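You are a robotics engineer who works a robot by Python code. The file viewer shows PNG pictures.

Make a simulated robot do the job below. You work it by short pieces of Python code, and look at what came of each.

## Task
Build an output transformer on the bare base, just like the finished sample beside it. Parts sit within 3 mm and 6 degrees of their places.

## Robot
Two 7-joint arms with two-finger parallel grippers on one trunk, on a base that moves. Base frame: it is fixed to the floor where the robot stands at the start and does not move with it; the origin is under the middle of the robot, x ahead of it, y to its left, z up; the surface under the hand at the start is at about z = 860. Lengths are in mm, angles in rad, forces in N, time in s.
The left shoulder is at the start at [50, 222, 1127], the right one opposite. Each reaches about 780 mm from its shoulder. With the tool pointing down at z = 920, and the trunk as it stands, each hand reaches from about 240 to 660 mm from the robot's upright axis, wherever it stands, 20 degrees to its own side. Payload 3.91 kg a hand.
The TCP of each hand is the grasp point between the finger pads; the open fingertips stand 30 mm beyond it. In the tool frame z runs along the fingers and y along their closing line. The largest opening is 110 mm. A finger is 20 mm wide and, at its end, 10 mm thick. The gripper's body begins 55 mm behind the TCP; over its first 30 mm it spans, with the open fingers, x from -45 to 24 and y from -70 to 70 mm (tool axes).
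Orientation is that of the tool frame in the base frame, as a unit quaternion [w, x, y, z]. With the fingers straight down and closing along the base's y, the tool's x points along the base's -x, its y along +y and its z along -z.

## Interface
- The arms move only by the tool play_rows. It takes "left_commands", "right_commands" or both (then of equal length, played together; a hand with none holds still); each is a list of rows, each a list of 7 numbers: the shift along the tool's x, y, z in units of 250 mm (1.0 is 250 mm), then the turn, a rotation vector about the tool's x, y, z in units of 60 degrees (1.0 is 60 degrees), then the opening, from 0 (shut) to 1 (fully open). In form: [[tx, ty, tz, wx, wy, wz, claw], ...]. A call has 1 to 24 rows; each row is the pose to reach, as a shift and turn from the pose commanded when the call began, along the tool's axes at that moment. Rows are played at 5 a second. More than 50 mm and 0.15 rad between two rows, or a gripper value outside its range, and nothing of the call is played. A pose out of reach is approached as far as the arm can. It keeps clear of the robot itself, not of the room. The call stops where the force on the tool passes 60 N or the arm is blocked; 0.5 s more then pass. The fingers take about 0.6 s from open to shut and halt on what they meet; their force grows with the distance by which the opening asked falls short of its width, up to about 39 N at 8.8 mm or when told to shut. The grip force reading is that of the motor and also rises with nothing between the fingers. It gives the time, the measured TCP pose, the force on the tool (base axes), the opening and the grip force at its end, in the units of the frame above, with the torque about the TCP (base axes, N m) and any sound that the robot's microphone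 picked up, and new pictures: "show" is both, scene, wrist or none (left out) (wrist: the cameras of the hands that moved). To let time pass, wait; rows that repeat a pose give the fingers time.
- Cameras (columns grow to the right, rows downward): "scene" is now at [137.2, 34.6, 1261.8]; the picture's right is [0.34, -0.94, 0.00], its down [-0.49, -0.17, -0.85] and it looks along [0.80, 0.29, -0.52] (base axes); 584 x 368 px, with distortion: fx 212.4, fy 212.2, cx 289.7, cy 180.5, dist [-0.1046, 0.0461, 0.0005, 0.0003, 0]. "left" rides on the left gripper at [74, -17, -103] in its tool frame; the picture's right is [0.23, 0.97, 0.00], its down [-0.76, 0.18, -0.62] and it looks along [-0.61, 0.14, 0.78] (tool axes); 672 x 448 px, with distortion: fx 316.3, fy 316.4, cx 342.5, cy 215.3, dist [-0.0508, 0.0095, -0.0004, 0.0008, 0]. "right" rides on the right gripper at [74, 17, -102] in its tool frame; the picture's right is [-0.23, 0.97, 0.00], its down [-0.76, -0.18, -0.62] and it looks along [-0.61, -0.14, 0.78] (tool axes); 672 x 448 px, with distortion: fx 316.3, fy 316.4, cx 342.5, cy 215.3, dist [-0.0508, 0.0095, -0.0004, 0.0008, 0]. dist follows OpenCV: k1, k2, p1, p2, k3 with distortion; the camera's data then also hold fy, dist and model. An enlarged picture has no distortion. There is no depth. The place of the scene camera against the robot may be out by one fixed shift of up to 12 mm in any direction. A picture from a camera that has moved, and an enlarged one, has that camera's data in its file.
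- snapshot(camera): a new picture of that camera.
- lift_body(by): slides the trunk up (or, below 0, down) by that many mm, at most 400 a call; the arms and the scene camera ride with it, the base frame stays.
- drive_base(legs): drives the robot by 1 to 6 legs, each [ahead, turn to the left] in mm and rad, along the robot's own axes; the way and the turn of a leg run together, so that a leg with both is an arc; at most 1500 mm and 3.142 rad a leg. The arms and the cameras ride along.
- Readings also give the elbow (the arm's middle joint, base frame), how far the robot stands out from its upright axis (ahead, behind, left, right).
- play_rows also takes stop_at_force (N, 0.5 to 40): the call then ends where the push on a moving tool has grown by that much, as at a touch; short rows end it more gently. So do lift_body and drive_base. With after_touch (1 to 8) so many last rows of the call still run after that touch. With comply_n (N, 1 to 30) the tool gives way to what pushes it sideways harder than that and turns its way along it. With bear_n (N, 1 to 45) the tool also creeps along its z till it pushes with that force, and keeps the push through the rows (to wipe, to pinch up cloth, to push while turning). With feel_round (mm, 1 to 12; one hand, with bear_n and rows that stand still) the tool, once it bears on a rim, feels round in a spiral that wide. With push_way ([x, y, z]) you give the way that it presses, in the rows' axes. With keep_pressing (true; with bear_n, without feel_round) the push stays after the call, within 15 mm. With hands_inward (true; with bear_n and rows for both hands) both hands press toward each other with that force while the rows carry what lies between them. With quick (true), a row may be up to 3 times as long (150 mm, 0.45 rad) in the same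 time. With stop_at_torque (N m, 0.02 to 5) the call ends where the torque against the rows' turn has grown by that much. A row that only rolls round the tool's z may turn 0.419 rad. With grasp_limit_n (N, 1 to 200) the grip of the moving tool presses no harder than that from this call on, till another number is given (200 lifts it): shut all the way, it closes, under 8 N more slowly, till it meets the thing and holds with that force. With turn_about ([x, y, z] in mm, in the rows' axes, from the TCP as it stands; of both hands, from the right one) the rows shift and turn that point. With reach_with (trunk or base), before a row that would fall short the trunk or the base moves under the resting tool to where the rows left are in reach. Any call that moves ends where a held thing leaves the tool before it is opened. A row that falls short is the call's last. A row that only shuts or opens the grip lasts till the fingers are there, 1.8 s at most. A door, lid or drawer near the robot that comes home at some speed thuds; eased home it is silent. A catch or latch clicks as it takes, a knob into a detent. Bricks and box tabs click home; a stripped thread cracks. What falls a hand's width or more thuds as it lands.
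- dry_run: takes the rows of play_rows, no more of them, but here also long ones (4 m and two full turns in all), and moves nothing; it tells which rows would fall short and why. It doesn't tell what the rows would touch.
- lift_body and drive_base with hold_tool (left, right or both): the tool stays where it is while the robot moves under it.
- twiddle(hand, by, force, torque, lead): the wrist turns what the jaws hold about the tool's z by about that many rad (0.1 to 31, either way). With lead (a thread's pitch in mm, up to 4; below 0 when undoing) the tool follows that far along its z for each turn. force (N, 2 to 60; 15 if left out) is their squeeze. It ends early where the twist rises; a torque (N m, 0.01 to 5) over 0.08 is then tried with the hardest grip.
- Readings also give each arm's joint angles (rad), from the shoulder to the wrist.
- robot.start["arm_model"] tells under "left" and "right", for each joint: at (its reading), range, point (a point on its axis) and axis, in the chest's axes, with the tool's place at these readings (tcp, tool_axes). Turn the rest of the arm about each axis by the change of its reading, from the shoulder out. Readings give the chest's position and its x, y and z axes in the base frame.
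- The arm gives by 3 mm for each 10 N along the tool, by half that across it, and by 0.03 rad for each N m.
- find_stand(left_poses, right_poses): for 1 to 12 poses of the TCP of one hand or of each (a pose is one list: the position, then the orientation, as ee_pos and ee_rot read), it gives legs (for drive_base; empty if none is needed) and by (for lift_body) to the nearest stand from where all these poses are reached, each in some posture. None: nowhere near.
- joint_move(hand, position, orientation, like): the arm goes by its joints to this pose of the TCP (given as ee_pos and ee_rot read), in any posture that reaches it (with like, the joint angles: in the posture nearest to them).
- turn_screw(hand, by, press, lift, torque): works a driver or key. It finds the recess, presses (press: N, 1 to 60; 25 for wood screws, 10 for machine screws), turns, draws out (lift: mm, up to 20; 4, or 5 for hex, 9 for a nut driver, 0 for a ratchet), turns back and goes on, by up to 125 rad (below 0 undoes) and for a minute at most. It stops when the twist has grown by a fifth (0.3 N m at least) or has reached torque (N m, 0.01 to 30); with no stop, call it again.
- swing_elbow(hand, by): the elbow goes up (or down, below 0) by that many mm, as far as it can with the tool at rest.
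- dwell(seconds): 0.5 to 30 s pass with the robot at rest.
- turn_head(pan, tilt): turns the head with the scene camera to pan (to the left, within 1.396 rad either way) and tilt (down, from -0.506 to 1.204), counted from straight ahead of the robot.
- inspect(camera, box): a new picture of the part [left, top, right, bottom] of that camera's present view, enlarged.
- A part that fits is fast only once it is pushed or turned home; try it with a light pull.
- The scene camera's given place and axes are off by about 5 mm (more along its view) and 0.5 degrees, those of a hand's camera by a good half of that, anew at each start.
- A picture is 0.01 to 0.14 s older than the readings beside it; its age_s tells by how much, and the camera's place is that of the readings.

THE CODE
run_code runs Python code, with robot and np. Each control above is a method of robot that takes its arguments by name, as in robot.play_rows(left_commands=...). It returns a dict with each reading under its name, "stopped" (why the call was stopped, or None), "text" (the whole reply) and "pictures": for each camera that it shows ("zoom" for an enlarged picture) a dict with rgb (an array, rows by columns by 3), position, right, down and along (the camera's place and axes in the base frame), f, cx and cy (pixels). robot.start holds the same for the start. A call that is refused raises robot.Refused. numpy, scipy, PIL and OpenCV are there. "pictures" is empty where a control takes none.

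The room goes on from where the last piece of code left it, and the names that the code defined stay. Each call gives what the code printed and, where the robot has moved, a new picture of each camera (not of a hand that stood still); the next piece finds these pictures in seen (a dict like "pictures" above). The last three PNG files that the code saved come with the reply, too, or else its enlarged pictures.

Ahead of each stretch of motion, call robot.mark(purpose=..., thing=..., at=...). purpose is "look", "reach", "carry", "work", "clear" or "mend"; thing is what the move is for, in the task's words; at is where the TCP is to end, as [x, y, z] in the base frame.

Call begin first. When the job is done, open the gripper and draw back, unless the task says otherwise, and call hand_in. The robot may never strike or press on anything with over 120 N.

Request:
begin()

```text
The code runs in /workdir/runs/start0.
clock: 0.0
left_ee_pos: [282.7, 396.1, 1122.5]
left_ee_rot: [0.001, 0.0, 1.0, 0.001]
left_wrist_force: [0.6, -0.4, -0.3]
left_ft_torque: [-0.02, 0.01, 0.01]
left_finger_gap: 109.9
left_grip_force: 0.1
left_joint angles: [0.41, 2.035, -0.031, 2.023, 2.138, -1.726, 0.394]
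left_elbow: [13.1, 487.9, 1254.5]
right_ee_pos: [403.9, 5.6, 1129.0]
right_ee_rot: [0.0, 0.001, 1.0, 0.001]
right_wrist_force: [0.9, 0.0, 0.9]
right_ft_torque: [-0.01, 0.01, -0.01]
right_finger_gap: 110.0
right_grip_force: 0.1
right_joint angles: [1.784, 0.154, -1.19, 1.468, -1.386, 1.997, -1.745]
right_elbow: [338.4, -249.8, 1198.0]
trunk travel left (down, up): [-369.0, 114.0]
robot x, y, heading: [-1.4, -1.5, -0.0]
stands out: [449.0, 293.0, 560.0, 315.0]
chest position: [1.1, -0.8, 1127.1]
chest axes: [[1.0, 0.0, 0.0], [0.0, 1.0, 0.0], [0.0, 0.0, 1.0]]
head pan, tilt: [0.342, 0.546]
at 0 s; pictures: scene, right, left
```

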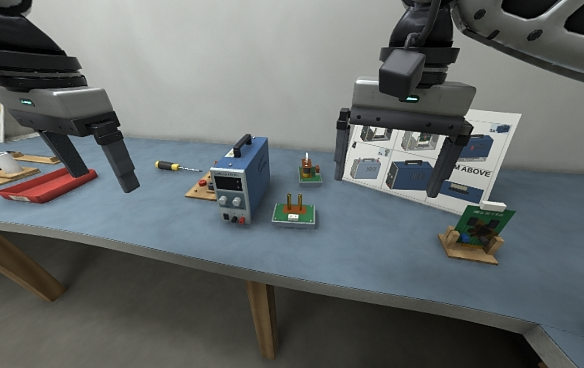

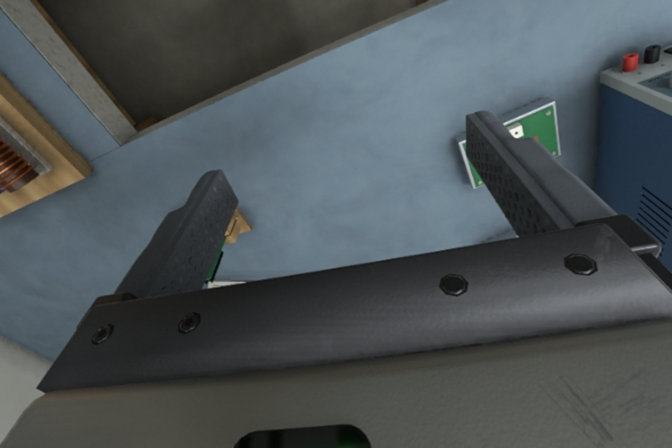

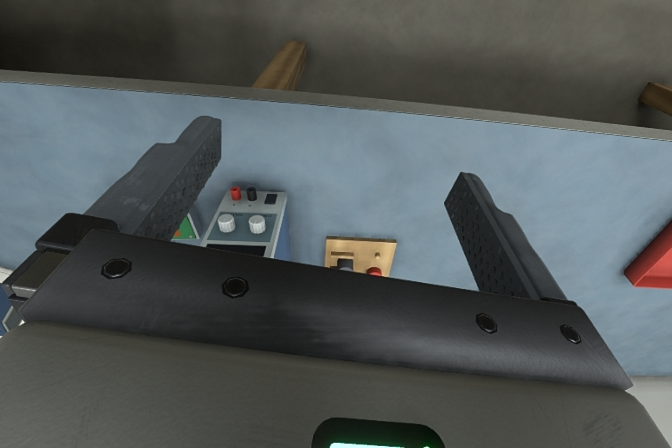

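```python
from PIL import Image
import cv2, json
print(robot.start.keys())
print({k:(v if k!='rgb' else v.shape) for k,v in robot.start['pictures']['scene'].items()})
def zoom(cam,box,name):
    r=robot.inspect(camera=cam,box=box)
    p=r['pictures']['zoom']
    Image.fromarray(p['rgb']).save(name)
    return p
z1=zoom('scene',[280,140,345,195],'z1.png')
z2=zoom('scene',[260,180,330,240],'z2.png')
z3=zoom('scene',[335,100,535,270],'z3.png')
print({k:(v if k!='rgb' else v.shape) for k,v in z1.items()})
print(robot.start['arm_model'])
```

```text
dict_keys(['stopped', 'text', 'clock', 'left_ee_pos', 'left_ee_rot', 'left_wrist_force', 'left_ft_torque', 'left_finger_gap', 'left_grip_force', 'left_joint angles', 'left_elbow', 'right_ee_pos', 'right_ee_rot', 'right_wrist_force', 'right_ft_torque', 'right_finger_gap', 'right_grip_force', 'right_joint angles', 'right_elbow', 'trunk travel left (down, up)', 'robot x, y, heading', 'stands out', 'chest position', 'chest axes', 'head pan, tilt', 'pictures', 'arm_model'])
{'position': array([ 137.2,   34.6, 1261.8]), 'right': array([ 0.3356, -0.942 ,  0.    ]), 'down': array([-0.4897, -0.1745, -0.8542]), 'along': array([ 0.8047,  0.2867, -0.5199]), 'f': 212.4, 'cx': 289.7, 'cy': 180.5, 'fy': 212.2, 'dist': array([-0.1046,  0.0461,  0.0005,  0.0003,  0.    ]), 'model': 'radial', 'age_s': 0.056, 'rgb': (368, 584, 3)}
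{'position': array([ 137.2,   34.6, 1261.8]), 'right': array([ 0.3356, -0.942 ,  0.    ]), 'down': array([-0.4897, -0.1745, -0.8542]), 'along': array([ 0.8047,  0.2867, -0.5199]), 'f': 1420.9, 'cx': 137.5, 'cy': 274.2, 'age_s': 0.056, 'rgb': (372, 584, 3)}
{'left': {'at': [0.40928, 2.0347, -0.03107, 2.02319, 2.1375, -1.72596, 0.39357], 'range': [[-1.15192, 2.96706], [-0.40143, 2.56563], [-2.56563, 2.56563], [0.03491, 2.51327], [-2.86234, 2.86234], [-2.00713, 2.00713], [-3.00197, 3.00197]], 'point': [[50.0, 157.8, 0.0], [50.0, 222.2, 0.0], [34.1, 302.1, 36.6], [15.6, 488.7, 129.6], [104.6, 470.0, 154.6], [283.3, 395.9, 185.0], [283.4, 396.0, 130.0]], 'axis': [[0.0, -1.0, 0.0], [0.9174, 0.0, 0.398], [0.1781, -0.8943, -0.4104], [0.3273, 0.4472, -0.8324], [-0.9125, 0.3784, -0.1555], [-0.3828, -0.9238, -0.0019], [-0.0016, -0.0014, 1.0]], 'slides': [False, False, False, False, False, False, False], 'tcp': [283.6, 396.2, -5.0], 'tool_axes': [[-1.0, -0.0008, -0.0016], [-0.0008, 1.0, 0.0014], [0.0016, 0.0014, -1.0]]}, 'right': {'at': [1.78355, 0.15289, -1.18979, 1.46747, -1.38632, 1.99613, -1.74585], 'range': [[-1.15192, 2.96706], [-0.40143, 2.56563], [-2.56563, 2.56563], [0.03491, 2.51327], [-2.86234, 2.86234], [-2.00713, 2.00713], [-3.00197, 3.00197]], 'point': [[50.0, -157.8, 0.0], [50.0, -222.2, 0.0], [136.2, -235.8, 18.6], [338.7, -249.2, 70.0], [372.4, -171.5, 111.4], [403.5, 4.2, 192.2], [403.5, 4.2, 137.2]], 'axis': [[0.0, -1.0, 0.0], [0.2112, 0.0, -0.9774], [0.966, -0.1523, 0.2087], [-0.2514, -0.3675, 0.8954], [0.1589, 0.8969, 0.4127], [-0.9847, 0.1744, 0.0], [0.0, 0.0001, -1.0]], 'slides': [False, False, False, False, False, False, False], 'tcp': [403.5, 4.2, 2.2], 'tool_axes': [[-1.0, 0.0003, 0.0], [0.0003, 1.0, 0.0001], [0.0, 0.0001, -1.0]]}}
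at 0 s; pictures: z1.png, z2.png, z3.png
```

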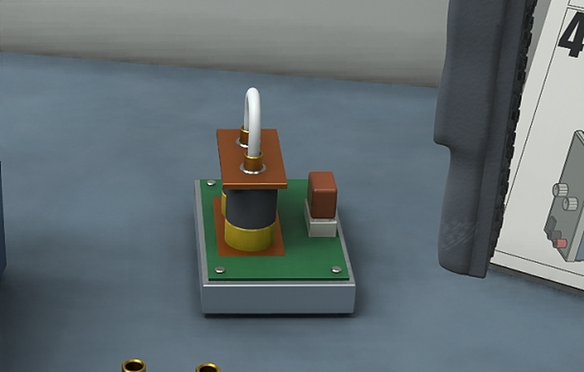

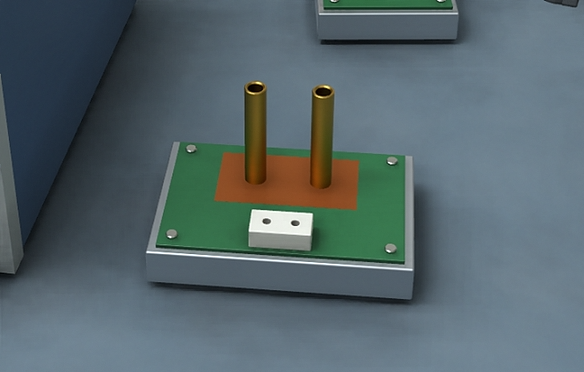

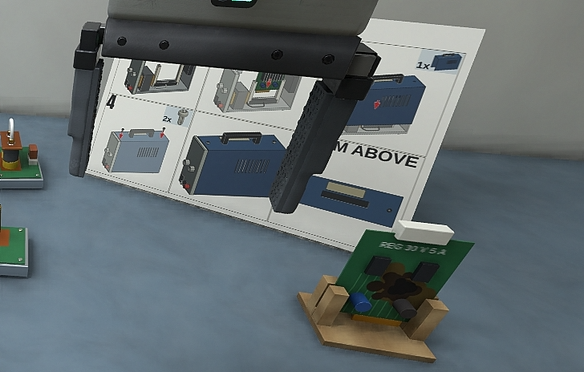

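```python
z1=zoom('scene',[293,148,328,190],'z1.png')
z2=zoom('right',[0,60,130,230],'z2.png')
z3=zoom('scene',[0,130,230,230],'z3.png')
robot.mark(purpose="look",thing="transformer parts",at=[403.9,5.6,1129.0])
r=robot.turn_head(pan=-0.75,tilt=0.6)
print(r['text'])
```

```text
clock: 1.7
left_ee_pos: [282.7, 396.1, 1122.5]
left_ee_rot: [0.001, 0.0, 1.0, 0.001]
left_wrist_force: [0.4, 0.0, 0.3]
left_ft_torque: [0.01, 0.02, 0.01]
left_finger_gap: 109.9
left_grip_force: 0.0
left_joint angles: [0.408, 2.035, -0.031, 2.023, 2.138, -1.726, 0.394]
left_elbow: [13.1, 487.9, 1254.5]
right_ee_pos: [403.9, 5.6, 1129.0]
right_ee_rot: [0.0, 0.001, 1.0, 0.001]
right_wrist_force: [0.6, -0.1, 0.3]
right_ft_torque: [0.0, 0.0, -0.01]
right_finger_gap: 110.0
right_grip_force: 0.1
right_joint angles: [1.784, 0.154, -1.19, 1.468, -1.386, 1.997, -1.745]
right_elbow: [338.4, -249.8, 1198.0]
trunk travel left (down, up): [-369.0, 114.0]
robot x, y, heading: [-1.4, -1.5, -0.0]
stands out: [449.0, 293.0, 560.0, 315.0]
chest position: [1.1, -0.8, 1127.1]
chest axes: [[1.0, 0.0, 0.0], [0.0, 1.0, 0.0], [0.0, 0.0, 1.0]]
head pan, tilt: [-0.749, 0.602]
at 2 s; pictures: scene, z1.png, z2.png, z3.png
```

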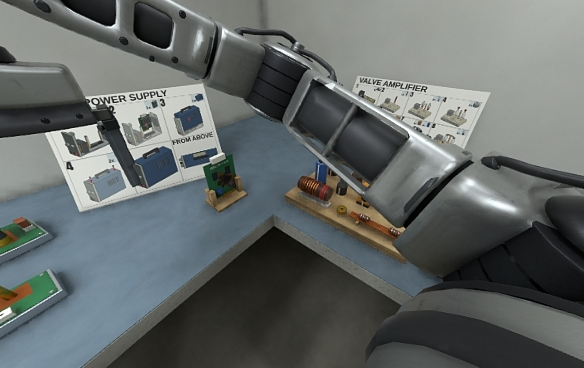

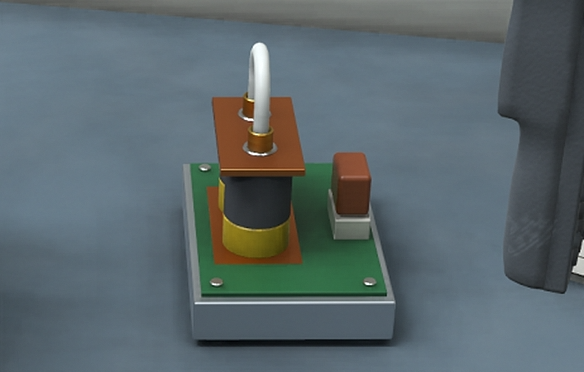

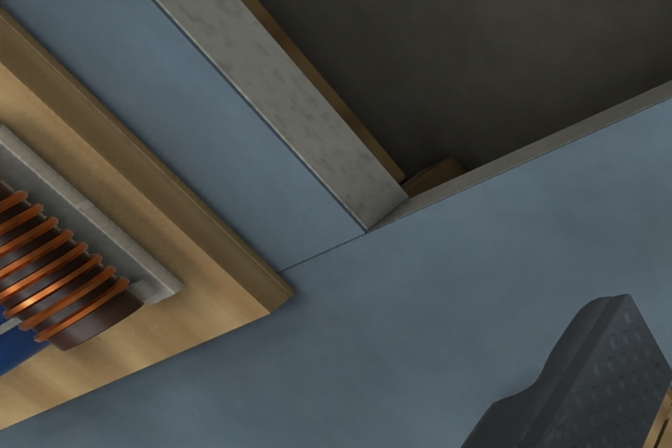

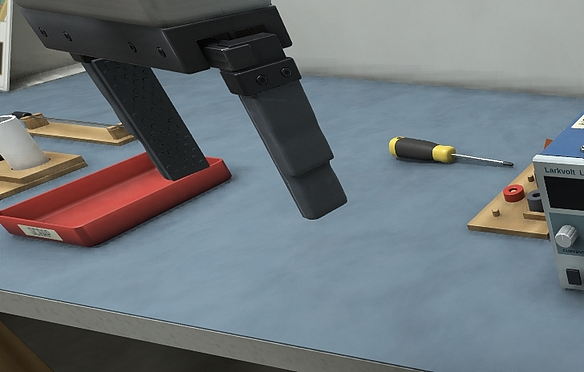

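```python
z1=zoom('left',[310,220,410,290],'z1.png')
z2=zoom('scene',[275,150,410,270],'z2.png')
z3=zoom('scene',[0,200,90,345],'z3.png')
```

```text
at 2 s; pictures: z1.png, z2.png, z3.png
```

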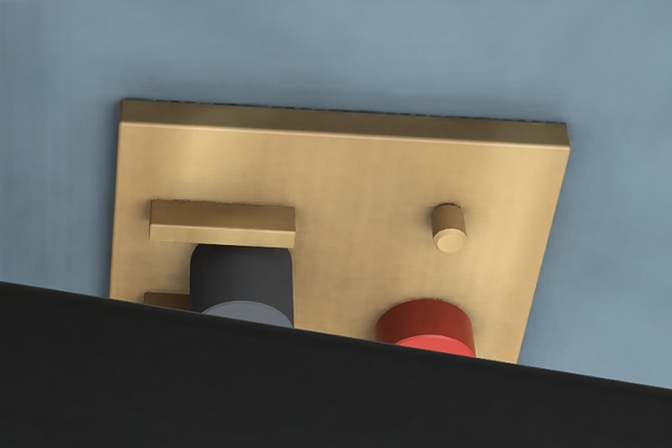

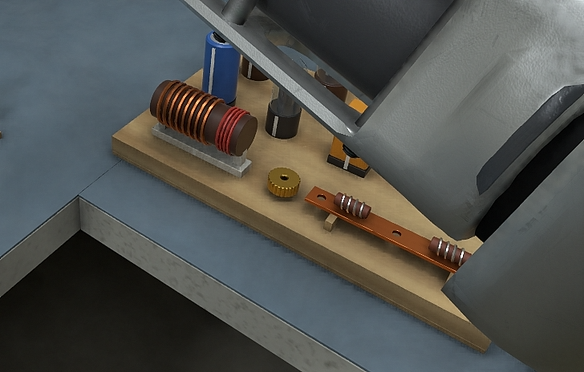

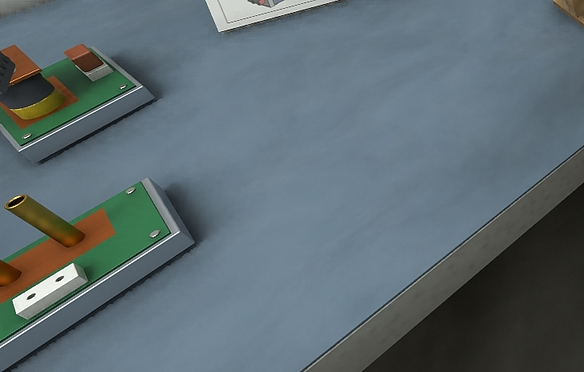

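```python
from scipy.spatial.transform import Rotation as Rot
def ray(p,u,v):
    fy=p.get('fy',p['f'])
    if 'dist' in p and p['dist'] is not None:
        K=np.array([[p['f'],0,p['cx']],[0,fy,p['cy']],[0,0,1.]])
        xy=cv2.undistortPointsIter(np.array([[[u,v]]],float),K,np.array(p['dist'],float),None,None,(3,100,1e-9))[0,0]
    else:
        xy=[(u-p['cx'])/p['f'],(v-p['cy'])/fy]
    d=np.array(p['right'])*xy[0]+np.array(p['down'])*xy[1]+np.array(p['along'])
    return np.array(p['position'],float),d/np.linalg.norm(d)
def onz(p,u,v,z):
    o,d=ray(p,u,v); return o+d*(z-o[2])/d[2]
def proj(p,P):
    P=np.atleast_2d(np.array(P,float))-np.array(p['position'])
    c=np.stack([P@p['right'],P@p['down'],P@p['along']],1)
    fy=p.get('fy',p['f'])
    K=np.array([[p['f'],0,p['cx']],[0,fy,p['cy']],[0,0,1.]])
    d=np.array(p['dist'],float) if p.get('dist') is not None else np.zeros(5)
    return cv2.projectPoints(c,np.zeros(3),np.zeros(3),K,d)[0][:,0]
def tri(obs):
    A=np.zeros((3,3));b=np.zeros(3);R=[]
    for p,u,v in obs:
        o,d=ray(p,u,v);M=np.eye(3)-np.outer(d,d);A+=M;b+=M@o;R.append((o,M))
    X=np.linalg.solve(A,b)
    return X,[round(float(np.linalg.norm(M@(X-o))),2) for o,M in R]
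np.set_printoptions(precision=1,suppress=True,linewidth=150)
S0=robot.start['pictures']['scene'];L0=robot.start['pictures']['left'];R0=robot.start['pictures']['right']
for n,u,v in [('edge',0,222),('edge',150,258),('edge',300,284),('edge',530,323),('base FL',271,227),('base FR',316,228),('sample F',310,187),('board NL',185,197),('board NR',215,201),('PS FL',222,223),('PS FR',251,224),('PS BR',268,184),('wall',290,153),('wall',130,138),('driver',165,167),('tray',97,177),('tray',40,203)]:
    print(n,onz(S0,u,v,860))
for n,u,v in [('edge',0,82),('edge',336,108),('edge',672,141),('board',326,236),('board',397,239),('PS',229,190),('PS',286,192)]:
    print(n,onz(L0,u,v,860))
```

```text
edge [275.2 948.7 860. ]
edge [320.  447.5 860. ]
edge [382.2  99.5 860. ]
edge [ 446.8 -303.8  860. ]
base FL [515.7 222.8 860. ]
base FR [552.5 107.9 860. ]
sample F [741.9 175.3 860. ]
board NL [544.6 546.4 860. ]
board NR [561.4 437.7 860. ]
PS FL [483.  356.7 860. ]
PS FR [507.6 279.1 860. ]
PS BR [710.8 320.7 860. ]
wall [990.7 337.2 860. ]
wall [ 897.5 1300.3  860. ]
driver [686.1 789.  860. ]
tray [527.6 988.2 860. ]
tray [355.5 973.1 860. ]
edge [392.5  16.2 860. ]
edge [339.5 401.3 860. ]
edge [277.  831.3 860. ]
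board [539.4 429.6 860. ]
board [520.3 539.4 860. ]
PS [485.6 280.8 860. ]
PS [470.9 359.  860. ]
at 2 s; pictures: none, as the robot has not moved
```

```python
print('leg foot',onz(S0,263,358,0),onz(S0,275,358,0),onz(S0,50,302,0),onz(S0,65,292,0))
robot.mark(purpose="look",thing="parts board",at=[282.7,396.1,1122.5])
r=robot.turn_head(pan=0.7,tilt=0.85)
S1=r['pictures']['scene']
print(S1['position'])
uv=proj(S1,[[620,500,870],[790,190,890],[570,180,890]]);print(uv)
def zat(cam,pic,P,w,name):
    u,v=proj(pic,P)[0];H,W=pic['rgb'].shape[:2];h=w*H/W
    l=min(max(u-w/2,0),W-w);t=min(max(v-h/2,0),H-h)
    return zoom(cam,[int(round(l)),int(round(t)),int(round(l+w)),int(round(t+h))],name)
zb1=zat('scene',S1,[600,480,890],130,'z1.png')
zs1=zat('scene',S1,[790,190,900],80,'z2.png')
za1=zat('scene',S1,[570,180,890],90,'z3.png')
```

```text
leg foot [461.6 290.    0. ] [481.7 234.4   0. ] [ 280.3 1618.9    0. ] [ 339.8 1612.8    0. ]
[ 107.6   56.9 1232.5]
[[287.1 101.9]
 [395.  108.5]
 [368.  142.1]]
at 4 s; pictures: scene, z1.png, z2.png, z3.png
```

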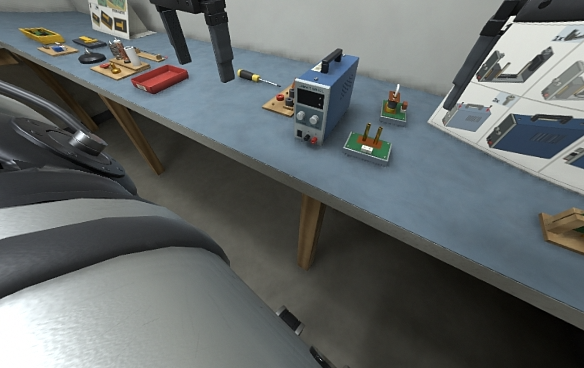

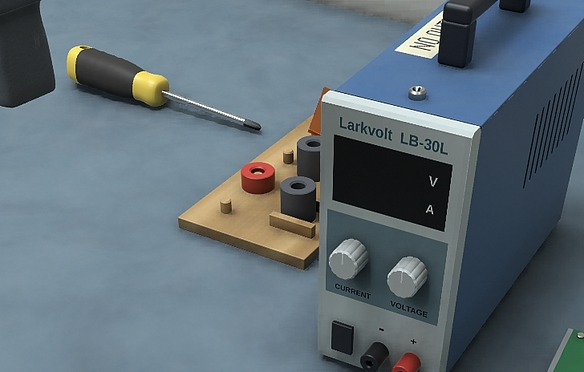

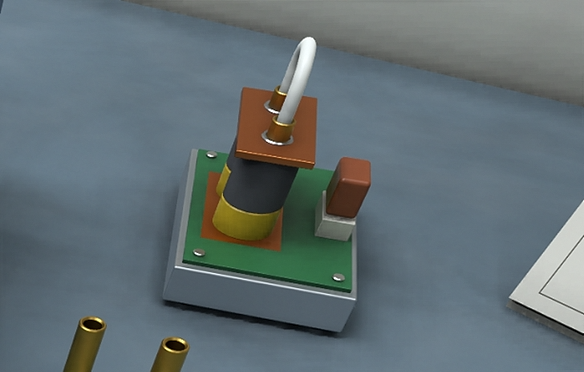

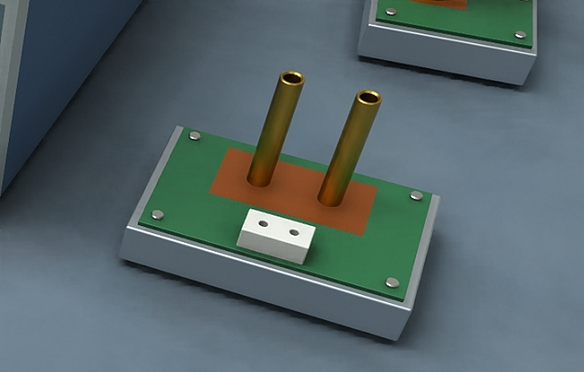

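```python
za=zoom('scene',[80,30,200,100],'z1.png')
zb=zoom('scene',[10,0,135,75],'z2.png')
zc=zoom('scene',[255,75,315,120],'z3.png')
def hgt(p,u,v,xy):
    o,d=ray(p,u,v); t=((np.array(xy)-o[:2])@d[:2])/(d[:2]@d[:2]); P=o+d*t; return P
print('PS top FL',hgt(zb1,322,92,[478,358]),'FR',hgt(zb1,478,127,[495,280]))
print('board',onz(zb1,178,226,860),onz(zb1,305,269,860),onz(zb1,312,113,868))
print('handle',hgt(S1,324,61,[540,330]),hgt(S1,339,49,[630,346]))
print('plate',onz(zb1,310,130,870))
print('driver tip',onz(zb1,262,128,865))
print('robot base corner', onz(S1,283,308,100),onz(S1,305,327,100),onz(S1,283,308,250))
```

```text
PS top FL [ 479.9  355.6 1034. ] FR [ 498.2  274.3 1033.7]
board [546.5 549.5 860. ] [563.7 435.8 860. ] [751.3 584.3 868. ]
handle [ 543.9  323.6 1062.9] [ 633.9  338.7 1065.9]
plate [721.  561.6 870. ]
driver tip [705.2 603.4 865. ]
robot base corner [230.4 201.9 100. ] [235.4  73.9 100. ] [214.1 182.7 250. ]
at 4 s; pictures: z1.png, z2.png, z3.png
```

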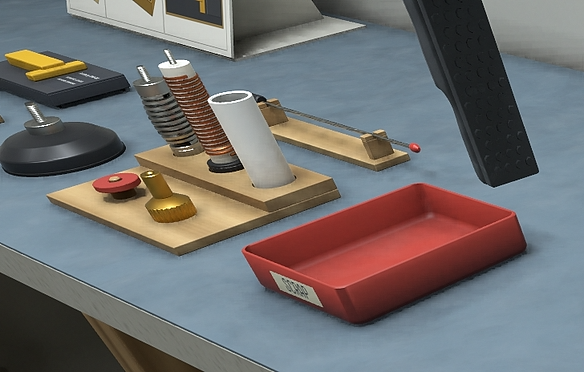

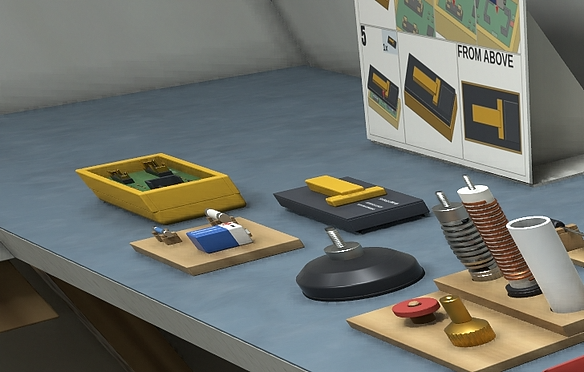

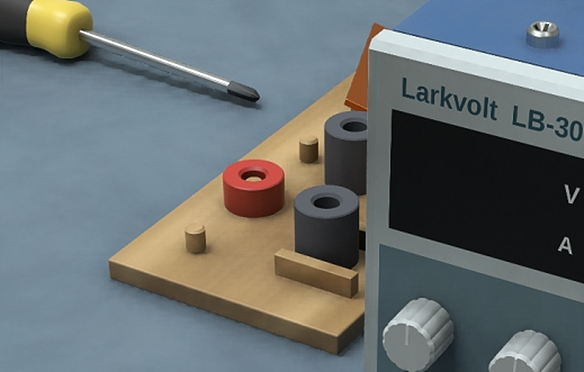

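```python
za=zoom('scene',[230,240,430,366],'z1.png')
print('leg',onz(S1,299,266,0),onz(S1,308,270,0),onz(S1,315,262,0))
def qdown(yaw):
    # tool down; yaw = turn about base z from the start attitude
    R=Rot.from_euler('z',yaw)*Rot.from_quat([0,1,0,0])
    x,y,z,w=R.as_quat(); return [float(w),float(x),float(y),float(z)]
poses=[[800,570,900]+qdown(0.15),[800,570,1000]+qdown(0.15),[580,460,890]+qdown(0.15),[570,170,900]+qdown(0.3),[570,170,1100]+qdown(0.3)]
print(robot.find_stand(left_poses=poses))
print(robot.find_stand(right_poses=poses))
```

```text
leg [466.4 288.7   0. ] [481.3 234.8   0. ] [544.6 231.5   0. ]
{'stopped': None, 'text': 'legs: [[0.0, 1.405], [456.2, 0.0], [0.0, -2.452]]\nby: 0.0', 'legs': [[0.0, 1.405], [456.2, 0.0], [0.0, -2.452]], 'by': 0.0, 'pictures': {}}
{'stopped': None, 'text': 'legs: [[0.0, 1.293], [546.0, 0.0], [0.0, -0.77]]\nby: 0.0', 'legs': [[0.0, 1.293], [546.0, 0.0], [0.0, -0.77]], 'by': 0.0, 'pictures': {}}
at 4 s; pictures: scene, z1.png
```

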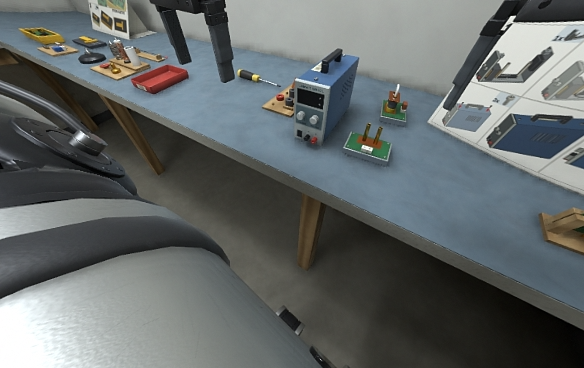

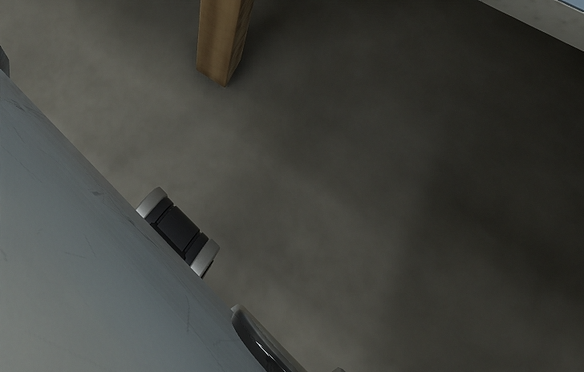

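```python
robot.mark(purpose="reach",thing="transformer parts on the board",at=[577,497,1122])
r=robot.drive_base(legs=[[0,1.235],[350,0],[0,-1.835]])
print(r['text'])
S2=r['pictures']['scene']
zb2=zat('scene',S2,[670,510,880],130,'z1.png')
zs2=zat('scene',S2,[790,190,905],70,'z2.png')
za2=zat('scene',S2,[570,180,890],100,'z3.png')
```

```text
clock: 13.4
left_ee_pos: [580.3, 489.4, 1121.9]
left_ee_rot: [0.001, 0.303, 0.953, 0.0]
left_wrist_force: [0.7, -0.9, 0.2]
left_ft_torque: [0.0, 0.0, -0.01]
left_finger_gap: 109.9
left_grip_force: 0.0
left_joint angles: [0.408, 2.033, -0.03, 2.023, 2.136, -1.726, 0.393]
left_elbow: [416.7, 719.4, 1255.0]
right_ee_pos: [451.6, 100.7, 1128.7]
right_ee_rot: [0.001, 0.302, 0.953, 0.0]
right_wrist_force: [0.3, -0.4, -0.9]
right_ft_torque: [0.01, 0.01, 0.0]
right_finger_gap: 110.0
right_grip_force: 0.0
right_joint angles: [1.784, 0.152, -1.19, 1.466, -1.388, 1.995, -1.745]
right_elbow: [253.0, -71.8, 1197.2]
trunk travel left (down, up): [-369.0, 114.0]
robot x, y, heading: [121.3, 325.7, -0.615]
stands out: [449.0, 293.0, 560.0, 314.0]
chest position: [119.8, 330.1, 1127.0]
chest axes: [[0.8167, -0.577, 0.0001], [0.577, 0.8167, -0.0002], [0.0, 0.0002, 1.0]]
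head pan, tilt: [0.7, 0.852]
at 13 s; pictures: scene, right, left, z1.png, z2.png, z3.png
```

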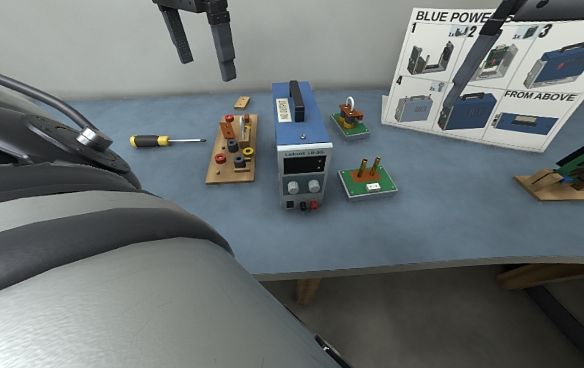

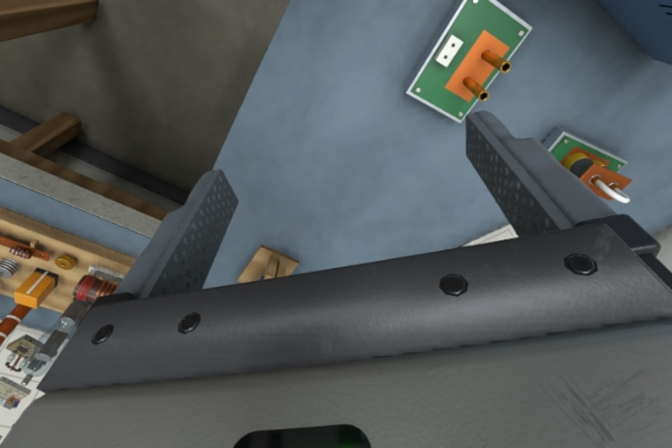

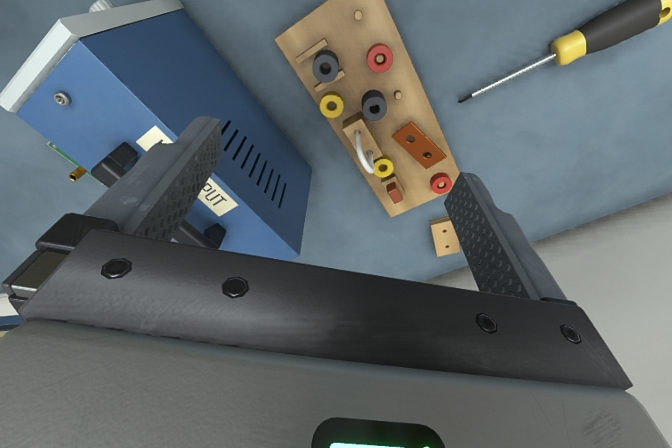

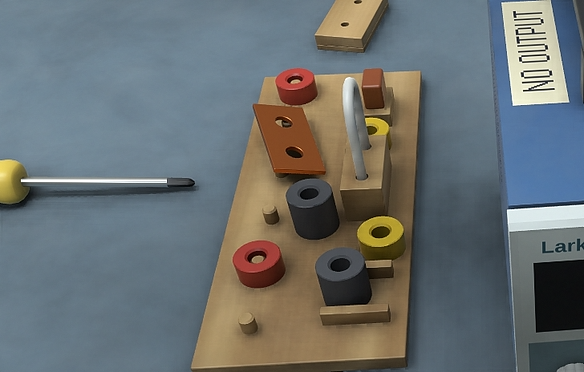

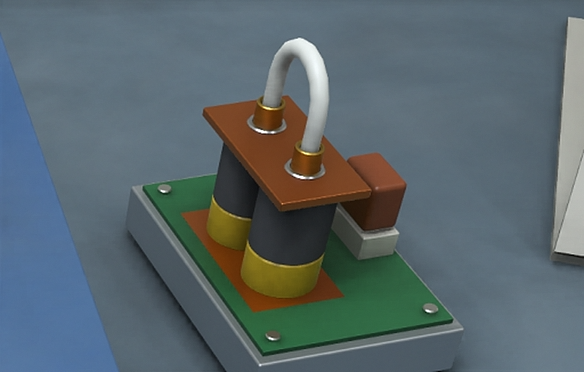

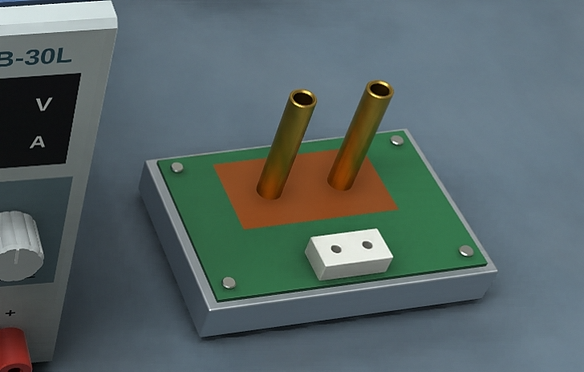

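```python
L2=seen['left'];R2=seen['right'];S2=seen['scene']
zL2a=zoom('left',[300,35,420,125],'z1.png')
zL2b=zoom('left',[335,110,470,215],'z2.png')
zS2p=zoom('scene',[207,108,262,150],'z3.png')
```

```text
at 13 s; pictures: z1.png, z2.png, z3.png
```

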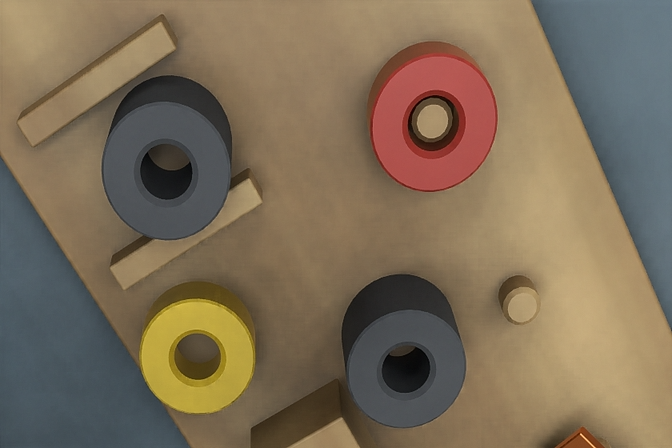

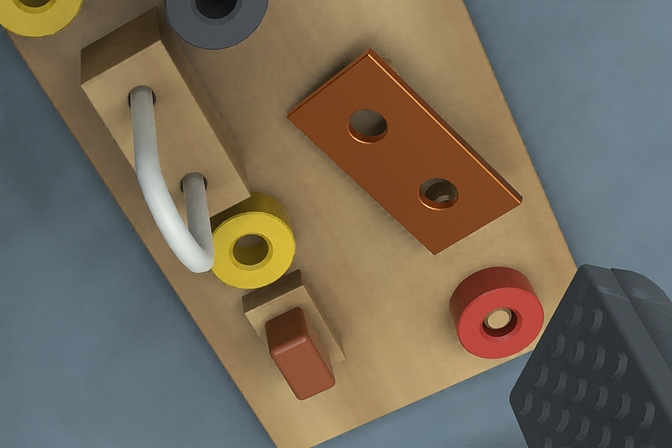

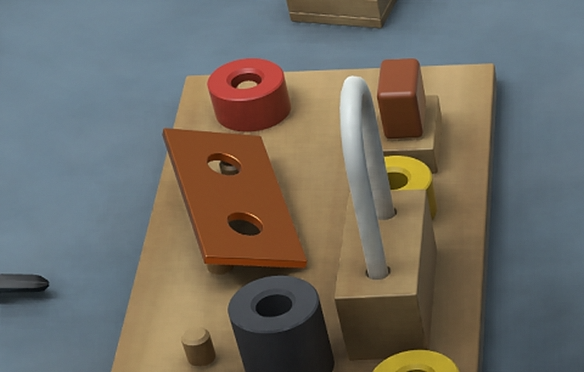

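```python
zR2s=zoom('right',[535,125,647,210],'z1.png')
zL2p=zoom('left',[383,118,458,174],'z2.png')
zS2s=zoom('scene',[334,102,370,126],'z3.png')
```

```text
at 13 s; pictures: z1.png, z2.png, z3.png
```

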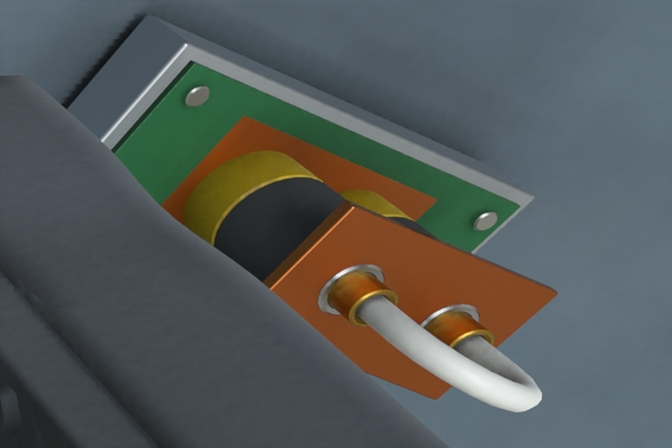

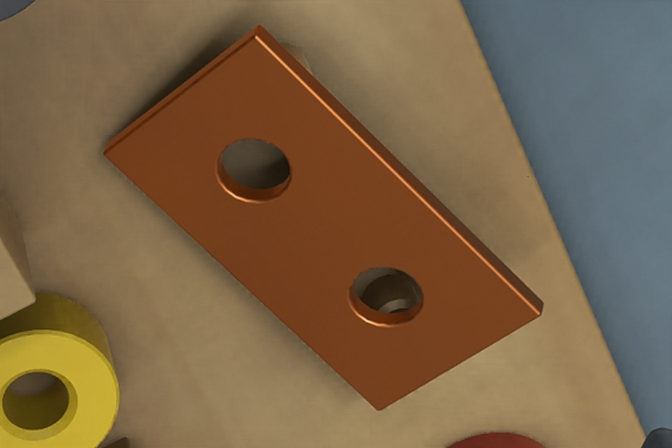

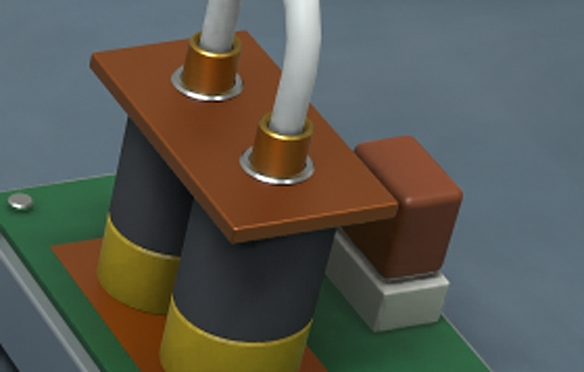

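```python
P={}
for n,a,b in [('g1',(166,170),(341,264)),('y1',(198,356),(381,232)),('g2',(408,368),(309,193)),('r1',(434,123),(258,257)),('peg',(521,306),(269,210))]:
    P[n],e=tri([(zL2a,*a),(zb2,*b)]);print(n,P[n],e)
for n,a,b in [('y2',(253,250),(400,175)),('wh1',(142,97),(378,272)),('wh2',(193,184),(386,212)),('cap',(288,328),(399,76)),('pl1',(288,117),(307,262)),('pl2',(371,54),(204,257)),('pl3',(522,203),(163,129)),('pl4',(436,254),(262,135)),('r2',(500,323),(246,77)),('wb1',(80,85),(420,296)),('wb2',(160,40),(335,296))]:
    P[n],e=tri([(zL2b,*a),(zS2p,*b)]);print(n,P[n],e)
zR2b=zoom('right',[425,15,545,110],'z1.png')
zS2b=zoom('scene',[342,153,406,194],'z2.png')
im=Image.fromarray(zL2p['rgb']).crop((200,120,440,340)).resize((960,880),Image.BICUBIC)
a=np.array(im).astype(float);a=255*(a/255)**0.6
Image.fromarray(a.astype('uint8')).save('z3.png')
print(S2['position'],L2['position'],R2['position'])
```

```text
g1 [581.9 466.6 900.5] [8.41, 8.41]
y1 [622.4 455.7 887.9] [8.58, 8.58]
g2 [637.1 498.6 901.6] [8.49, 8.49]
r1 [596.  518.8 889.6] [8.15, 8.15]
peg [638.4 525.5 887.2] [7.91, 7.91]
y2 [717.6 482.7 889. ] [10.64, 10.64]
wh1 [655.2 472.2 900.3] [8.64, 8.64]
wh2 [683.8 476.2 900.5] [8.8, 8.8]
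cap [732.4 484.3 913.9] [13.08, 13.08]
pl1 [684.4 505.2 880.1] [8.62, 8.62]
pl2 [669.  530.5 892.8] [8.1, 8.1]
pl3 [721.2 557.4 902.1] [8.33, 8.33]
pl4 [737.1 532.5 889.8] [9.25, 9.25]
r2 [765.2 544.9 893.3] [9.17, 9.17]
wb1 [647.  458.1 898.6] [8.8, 8.8]
wb2 [642.2 481.7 901.4] [8.57, 8.57]
[ 241.2  313.9 1232.5] [ 511.1  517.9 1223.7] [ 403.6  156.6 1231.8]
at 13 s; pictures: z1.png, z2.png, z3.png
```

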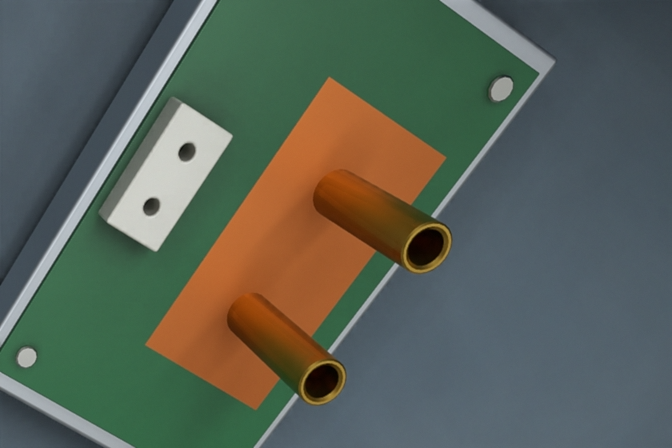

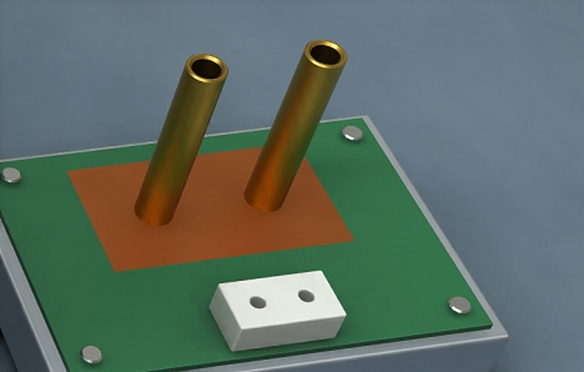

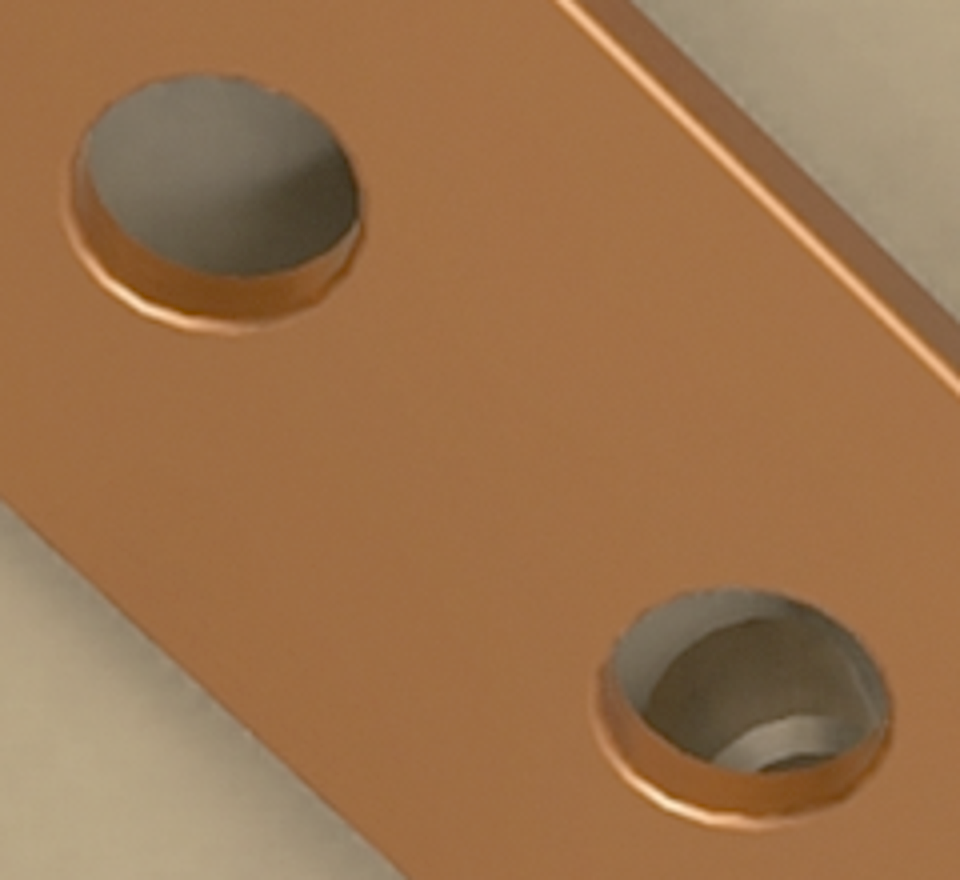

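```python
from scipy.optimize import least_squares
OBS=[]
def add(cam,p,d):
    for n,(u,v) in d.items(): OBS.append((cam,p,n,float(u),float(v)))
zL0=z1;zSr=z3;zS1c=zc
add('scene',za1,dict(tL=(292,78),tR=(369,97),hL=(263,224),hR=(294,232),sBL=(195,135),sBR=(416,194),sFL=(158,214),sFR=(392,282)))
add('scene',zS2b,dict(tL=(207,68),tR=(326,54),hL=(258,302),hR=(306,295),sBL=(11,174),sBR=(352,132),sFL=(92,354),sFR=(460,304),cBL=(68,171),cFL=(115,271),cFR=(353,240)))
add('right',zR2b,dict(tL=(426,247),tR=(322,381),hL=(187,152),hR=(151,207),sBL=(502,89),sFR=(27,357),cBL=(446,157),cFL=(329,77),cFR=(146,345)))
add('scene',zSr,dict(tR=(16,202),hL=(31,297),hR=(58,279),sBR=(131,190),sFR=(156,233)))
add('scene',zs1,dict(mFL=(212,154),mNL=(199,252),mNR=(338,277)))
add('scene',zs2,dict(mFL=(165,188),mNL=(273,335),mNR=(430,308),mp1=(282,206),mp2=(203,108)))
add('right',zR2s,dict(mNL=(198,96),mFL=(486,221),mp1=(353,206),mp2=(557,293)))
add('scene',zS1c,dict(peg0=(195,231),r1=(253,173),g1=(326,202),peg1=(309,142),g2=(353,126)))
add('left',zL0,dict(peg0=(450,241),bNR=(120,123),bNL=(570,148)))
add('scene',zS1c,dict(bNL=(108,261),bNR=(338,335)))
add('scene',zb2,dict(peg0=(247,318),g1=(341,264),y1=(381,232),g2=(309,193),r1=(258,257),peg1=(269,210)))
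add('left',zL2a,dict(g1=(166,170),y1=(198,356),g2=(408,368),r1=(434,123),peg1=(521,306)))
add('left',zL2b,dict(y2=(253,250),wh1=(142,97),wh2=(193,184),pl1=(288,117),pl2=(371,54),pl3=(522,203),pl4=(436,254),r2=(500,323),wb1=(80,85),wb2=(160,40)))
add('scene',zS2p,dict(y2=(400,175),wh1=(378,272),wh2=(386,212),pl1=(307,262),pl2=(204,257),pl3=(163,129),pl4=(262,135),r2=(246,77),wb1=(420,296),wb2=(335,296)))
CAL={'scene':np.zeros(6),'left':np.zeros(6),'right':np.zeros(6)}
def fix(cam,p,c=None):
    c=CAL[cam] if c is None else c
    M=np.stack([p['right'],p['down'],p['along']],1)
    U,_,Vt=np.linalg.svd(M);M=U@Vt
    M2=M@Rot.from_rotvec(np.radians(c[3:6])).as_matrix()
    q=dict(p);q['position']=np.array(p['position'])+M@c[:3];q['right'],q['down'],q['along']=M2.T
    return q
def norm_xy(p,u,v):
    o,d=ray(p,u,v);M=np.stack([p['right'],p['down'],p['along']],1);c=np.linalg.solve(M,d);return c[:2]/c[2]
KNOWN=[]  # (cam,pic,point in base,u,v,sigma)
def BA(cams=('scene','left','right'),sig_pose=(0.4,0.05),verbose=True,obs=None):
    obs=[o for o in (obs or OBS) if o[0] in cams]
    vk=lambda o:(o[0],)+tuple(np.round(o[1]['position'],0))
    names=sorted({o[2] for o in obs if len({vk(x) for x in obs if x[2]==o[2]})>1})
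    obs=[o for o in obs if o[2] in names]
    views=sorted({vk(o) for o in obs})
    X0=np.array([tri([(fix(o[0],o[1]),o[3],o[4]) for o in obs if o[2]==n])[0] for n in names])
    ci=np.array([list(CAL).index(o[0]) for o in obs]);ni=np.array([names.index(o[2]) for o in obs]);vi=np.array([views.index(vk(o)) for o in obs])
    def MM(p):
        U,_,Vt=np.linalg.svd(np.stack([p['right'],p['down'],p['along']],1));return U@Vt
    M=np.array([MM(o[1]) for o in obs]);O=np.array([o[1]['position'] for o in obs]);xy=np.array([norm_xy(o[1],o[3],o[4]) for o in obs])
    kn=[k for k in KNOWN if k[0] in cams]
    if kn:
        kc=np.array([list(CAL).index(k[0]) for k in kn]);kP=np.array([MM(k[1]).T@(k[2]-k[1]['position']) for k in kn]);kxy=np.array([norm_xy(k[1],k[3],k[4]) for k in kn]);ks=np.array([k[5] for k in kn])
    pri=np.array([[8,8,9,.5,.5,.5],[2,2,2.5,.3,.3,.3],[2,2,2.5,.3,.3,.3]])
    nv=len(views);sp=np.array([sig_pose[0]]*3+[sig_pose[1]]*3)
    def res(x,raw=False):
        C=x[:18].reshape(3,6);V=x[18:18+6*nv].reshape(-1,6);X=x[18+6*nv:].reshape(-1,3)
        c=C[ci]+V[vi]
        q=np.einsum('nij,ni->nj',M,X[ni]-O)-c[:,:3]
        q=Rot.from_rotvec(np.radians(c[:,3:])).inv().apply(q)
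        e=(q[:,:2]-xy*q[:,2:])
        if raw: return e
        e=e/(0.05+q[:,2:]*0.0006)
        out=[e.ravel(),(C/pri).ravel(),(V/sp).ravel()]
        if kn:
            q=Rot.from_rotvec(np.radians(C[kc,3:])).inv().apply(kP-C[kc,:3]);out.append(((q[:,:2]-kxy*q[:,2:])/ks[:,None]).ravel())
        return np.concatenate(out)
    s=least_squares(res,np.concatenate([np.concatenate(list(CAL.values())),np.zeros(6*nv),X0.ravel()]),loss='soft_l1',f_scale=2)
    cov=np.linalg.pinv(s.jac.T@s.jac);sd=np.sqrt(np.diag(cov))
    for i,k in enumerate(CAL):
        if k in cams: CAL[k]=s.x[6*i:6*i+6]
    X=s.x[18+6*nv:].reshape(-1,3);e=np.linalg.norm(res(s.x,True),axis=1)
    if verbose:
        with np.printoptions(precision=2):
            for i,k in enumerate(CAL): print(k,CAL[k],'+-',sd[6*i:6*i+6])
            for i,v in enumerate(views): print('view',v[0],np.array(v[1:]),s.x[18+6*i:24+6*i])
        for i,n in enumerate(names): print(n,X[i],'+-',sd[18+6*nv+3*i:21+6*nv+3*i],e[ni==i])
    return dict(zip(names,X))
P=BA()
zf1=zoom('left',[150,100,262,175],'z1.png')
zf2=zoom('left',[420,160,532,235],'z2.png')
zf3=zoom('scene',[140,0,280,90],'z3.png')
```

```text
scene [-5.38  6.17  1.22 -0.45 -0.46 -0.38] +- [1.52 2.   1.56 0.15 0.14 0.08]
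left [-1.17  1.06 -1.45  0.02  0.06 -0.54] +- [1.7  1.72 2.03 0.21 0.21 0.19]
right [-1.89  1.71  3.87 -0.31  0.01  0.12] +- [1.15 1.6  1.97 0.19 0.17 0.15]
view left [ 210.  379. 1224.] [ 0.17 -0.31 -0.    0.04  0.02 -0.01]
view left [ 511.  518. 1224.] [-0.22  0.37 -0.03 -0.04 -0.02  0.  ]
view right [ 404.  157. 1232.] [-0.07  0.06  0.08 -0.01  0.    0.  ]
view scene [ 108.   57. 1232.] [ 0.35 -0.28  0.07  0.01  0.04  0.03]
view scene [ 114.  -69. 1256.] [ 0.07  0.14  0.01 -0.01  0.   -0.02]
view scene [ 241.  314. 1232.] [-0.47  0.15 -0.08 -0.01 -0.05 -0.01]
bNL [520.7 538.5 868.4] +- [2.1 2.1 3.1] [0.2 0.4]
bNR [538.6 430.1 869.2] +- [1.9 1.6 2.9] [0.1 0.1]
cBL [572.8 216.9 881.5] +- [1.2 1.2 2.4] [0.1 0.1]
cFL [539.9 208.3 881.3] +- [1.1 1.2 2.4] [0. 0.]
cFR [556.4 147.9 880.5] +- [1.2 1.2 2.5] [0.1 0.1]
g1 [578.  469.9 894.2] +- [1.4 1.5 2.6] [0.1 0.2 0.1]
g2 [634.4 503.1 894.1] +- [1.6 1.6 2.7] [0.2 0.1 0. ]
hL [525.8 178.7 889.8] +- [1.  1.1 2.3] [0.3 0.1 0.1 0.1]
hR [528.5 167.1 890.8] +- [1.  1.1 2.3] [0.6 0.3 0.3 0.3]
mFL [805.  241.  882.4] +- [2.1 1.6 2.5] [0.3 0.2 0.1]
mNL [718.1 208.7 882.3] +- [1.6 1.4 2.4] [0.2 0.2 0.1]
mNR [738.7 154.1 882.2] +- [1.9 1.4 2.5] [0.2 0.2]
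mp1 [733.4 213.  921.9] +- [1.8 1.4 2.5] [0.5 0.2]
mp2 [792.1 234.7 921.7] +- [2.2 1.5 2.5] [0.1 0.1]
peg0 [550.5 516.5 877.1] +- [2.1 1.8 3. ] [0.6 0.1 0.2]
peg1 [636.4 530.4 877.9] +- [1.6 1.7 2.8] [0.4 0.7 0.2]
pl1 [682.4 510.1 872.2] +- [1.8 1.7 2.9] [0.1 0.2]
pl2 [667.4 535.9 883.9] +- [1.8 1.7 2.9] [0.2 0.5]
pl3 [721.2 564.1 892.1] +- [2.1 1.9 3.1] [0.2 0.4]
pl4 [736.3 538.8 880.8] +- [2.2 1.8 3.1] [0.2 0.5]
r1 [592.5 523.1 882.1] +- [1.5 1.6 2.7] [0.9 0.6 0.1]
r2 [765.  551.7 884.1] +- [2.4 1.9 3.2] [0.1 0.2]
sBL [569.5 231.6 882.3] +- [1.1 1.2 2.4] [0.1 0.  0. ]
sBR [593.3 142.  882. ] +- [1.2 1.2 2.3] [0.3 0.1 0.1]
sFL [512.8 216.7 882.2] +- [1.1 1.2 2.4] [0. 0.]
sFR [536.7 127.  881.8] +- [1.1 1.1 2.3] [0.3 0.1 0.3 0.3]
tL [560.5 196.7 931.2] +- [1.1 1.2 2.3] [0.2 0.1 0.1]
tR [568.1 168.4 930.8] +- [1.1 1.1 2.3] [0.3 0.2 0.1 0.2]
wb1 [643.9 462.1 892.6] +- [1.6 1.5 2.7] [0.  0.1]
wb2 [639.3 485.9 894.5] +- [1.6 1.6 2.7] [0. 0.]
wh1 [652.4 476.3 893.9] +- [1.6 1.6 2.7] [0.1 0.1]
wh2 [681.2 480.8 894.1] +- [1.7 1.6 2.8] [0.  0.1]
y1 [619.  459.4 881.9] +- [1.5 1.5 2.7] [0.1 0. ]
y2 [714.4 488.7 882.8] +- [2.2 1.7 3.2] [0.7 2.7]
at 13 s; pictures: z1.png, z2.png, z3.png
```

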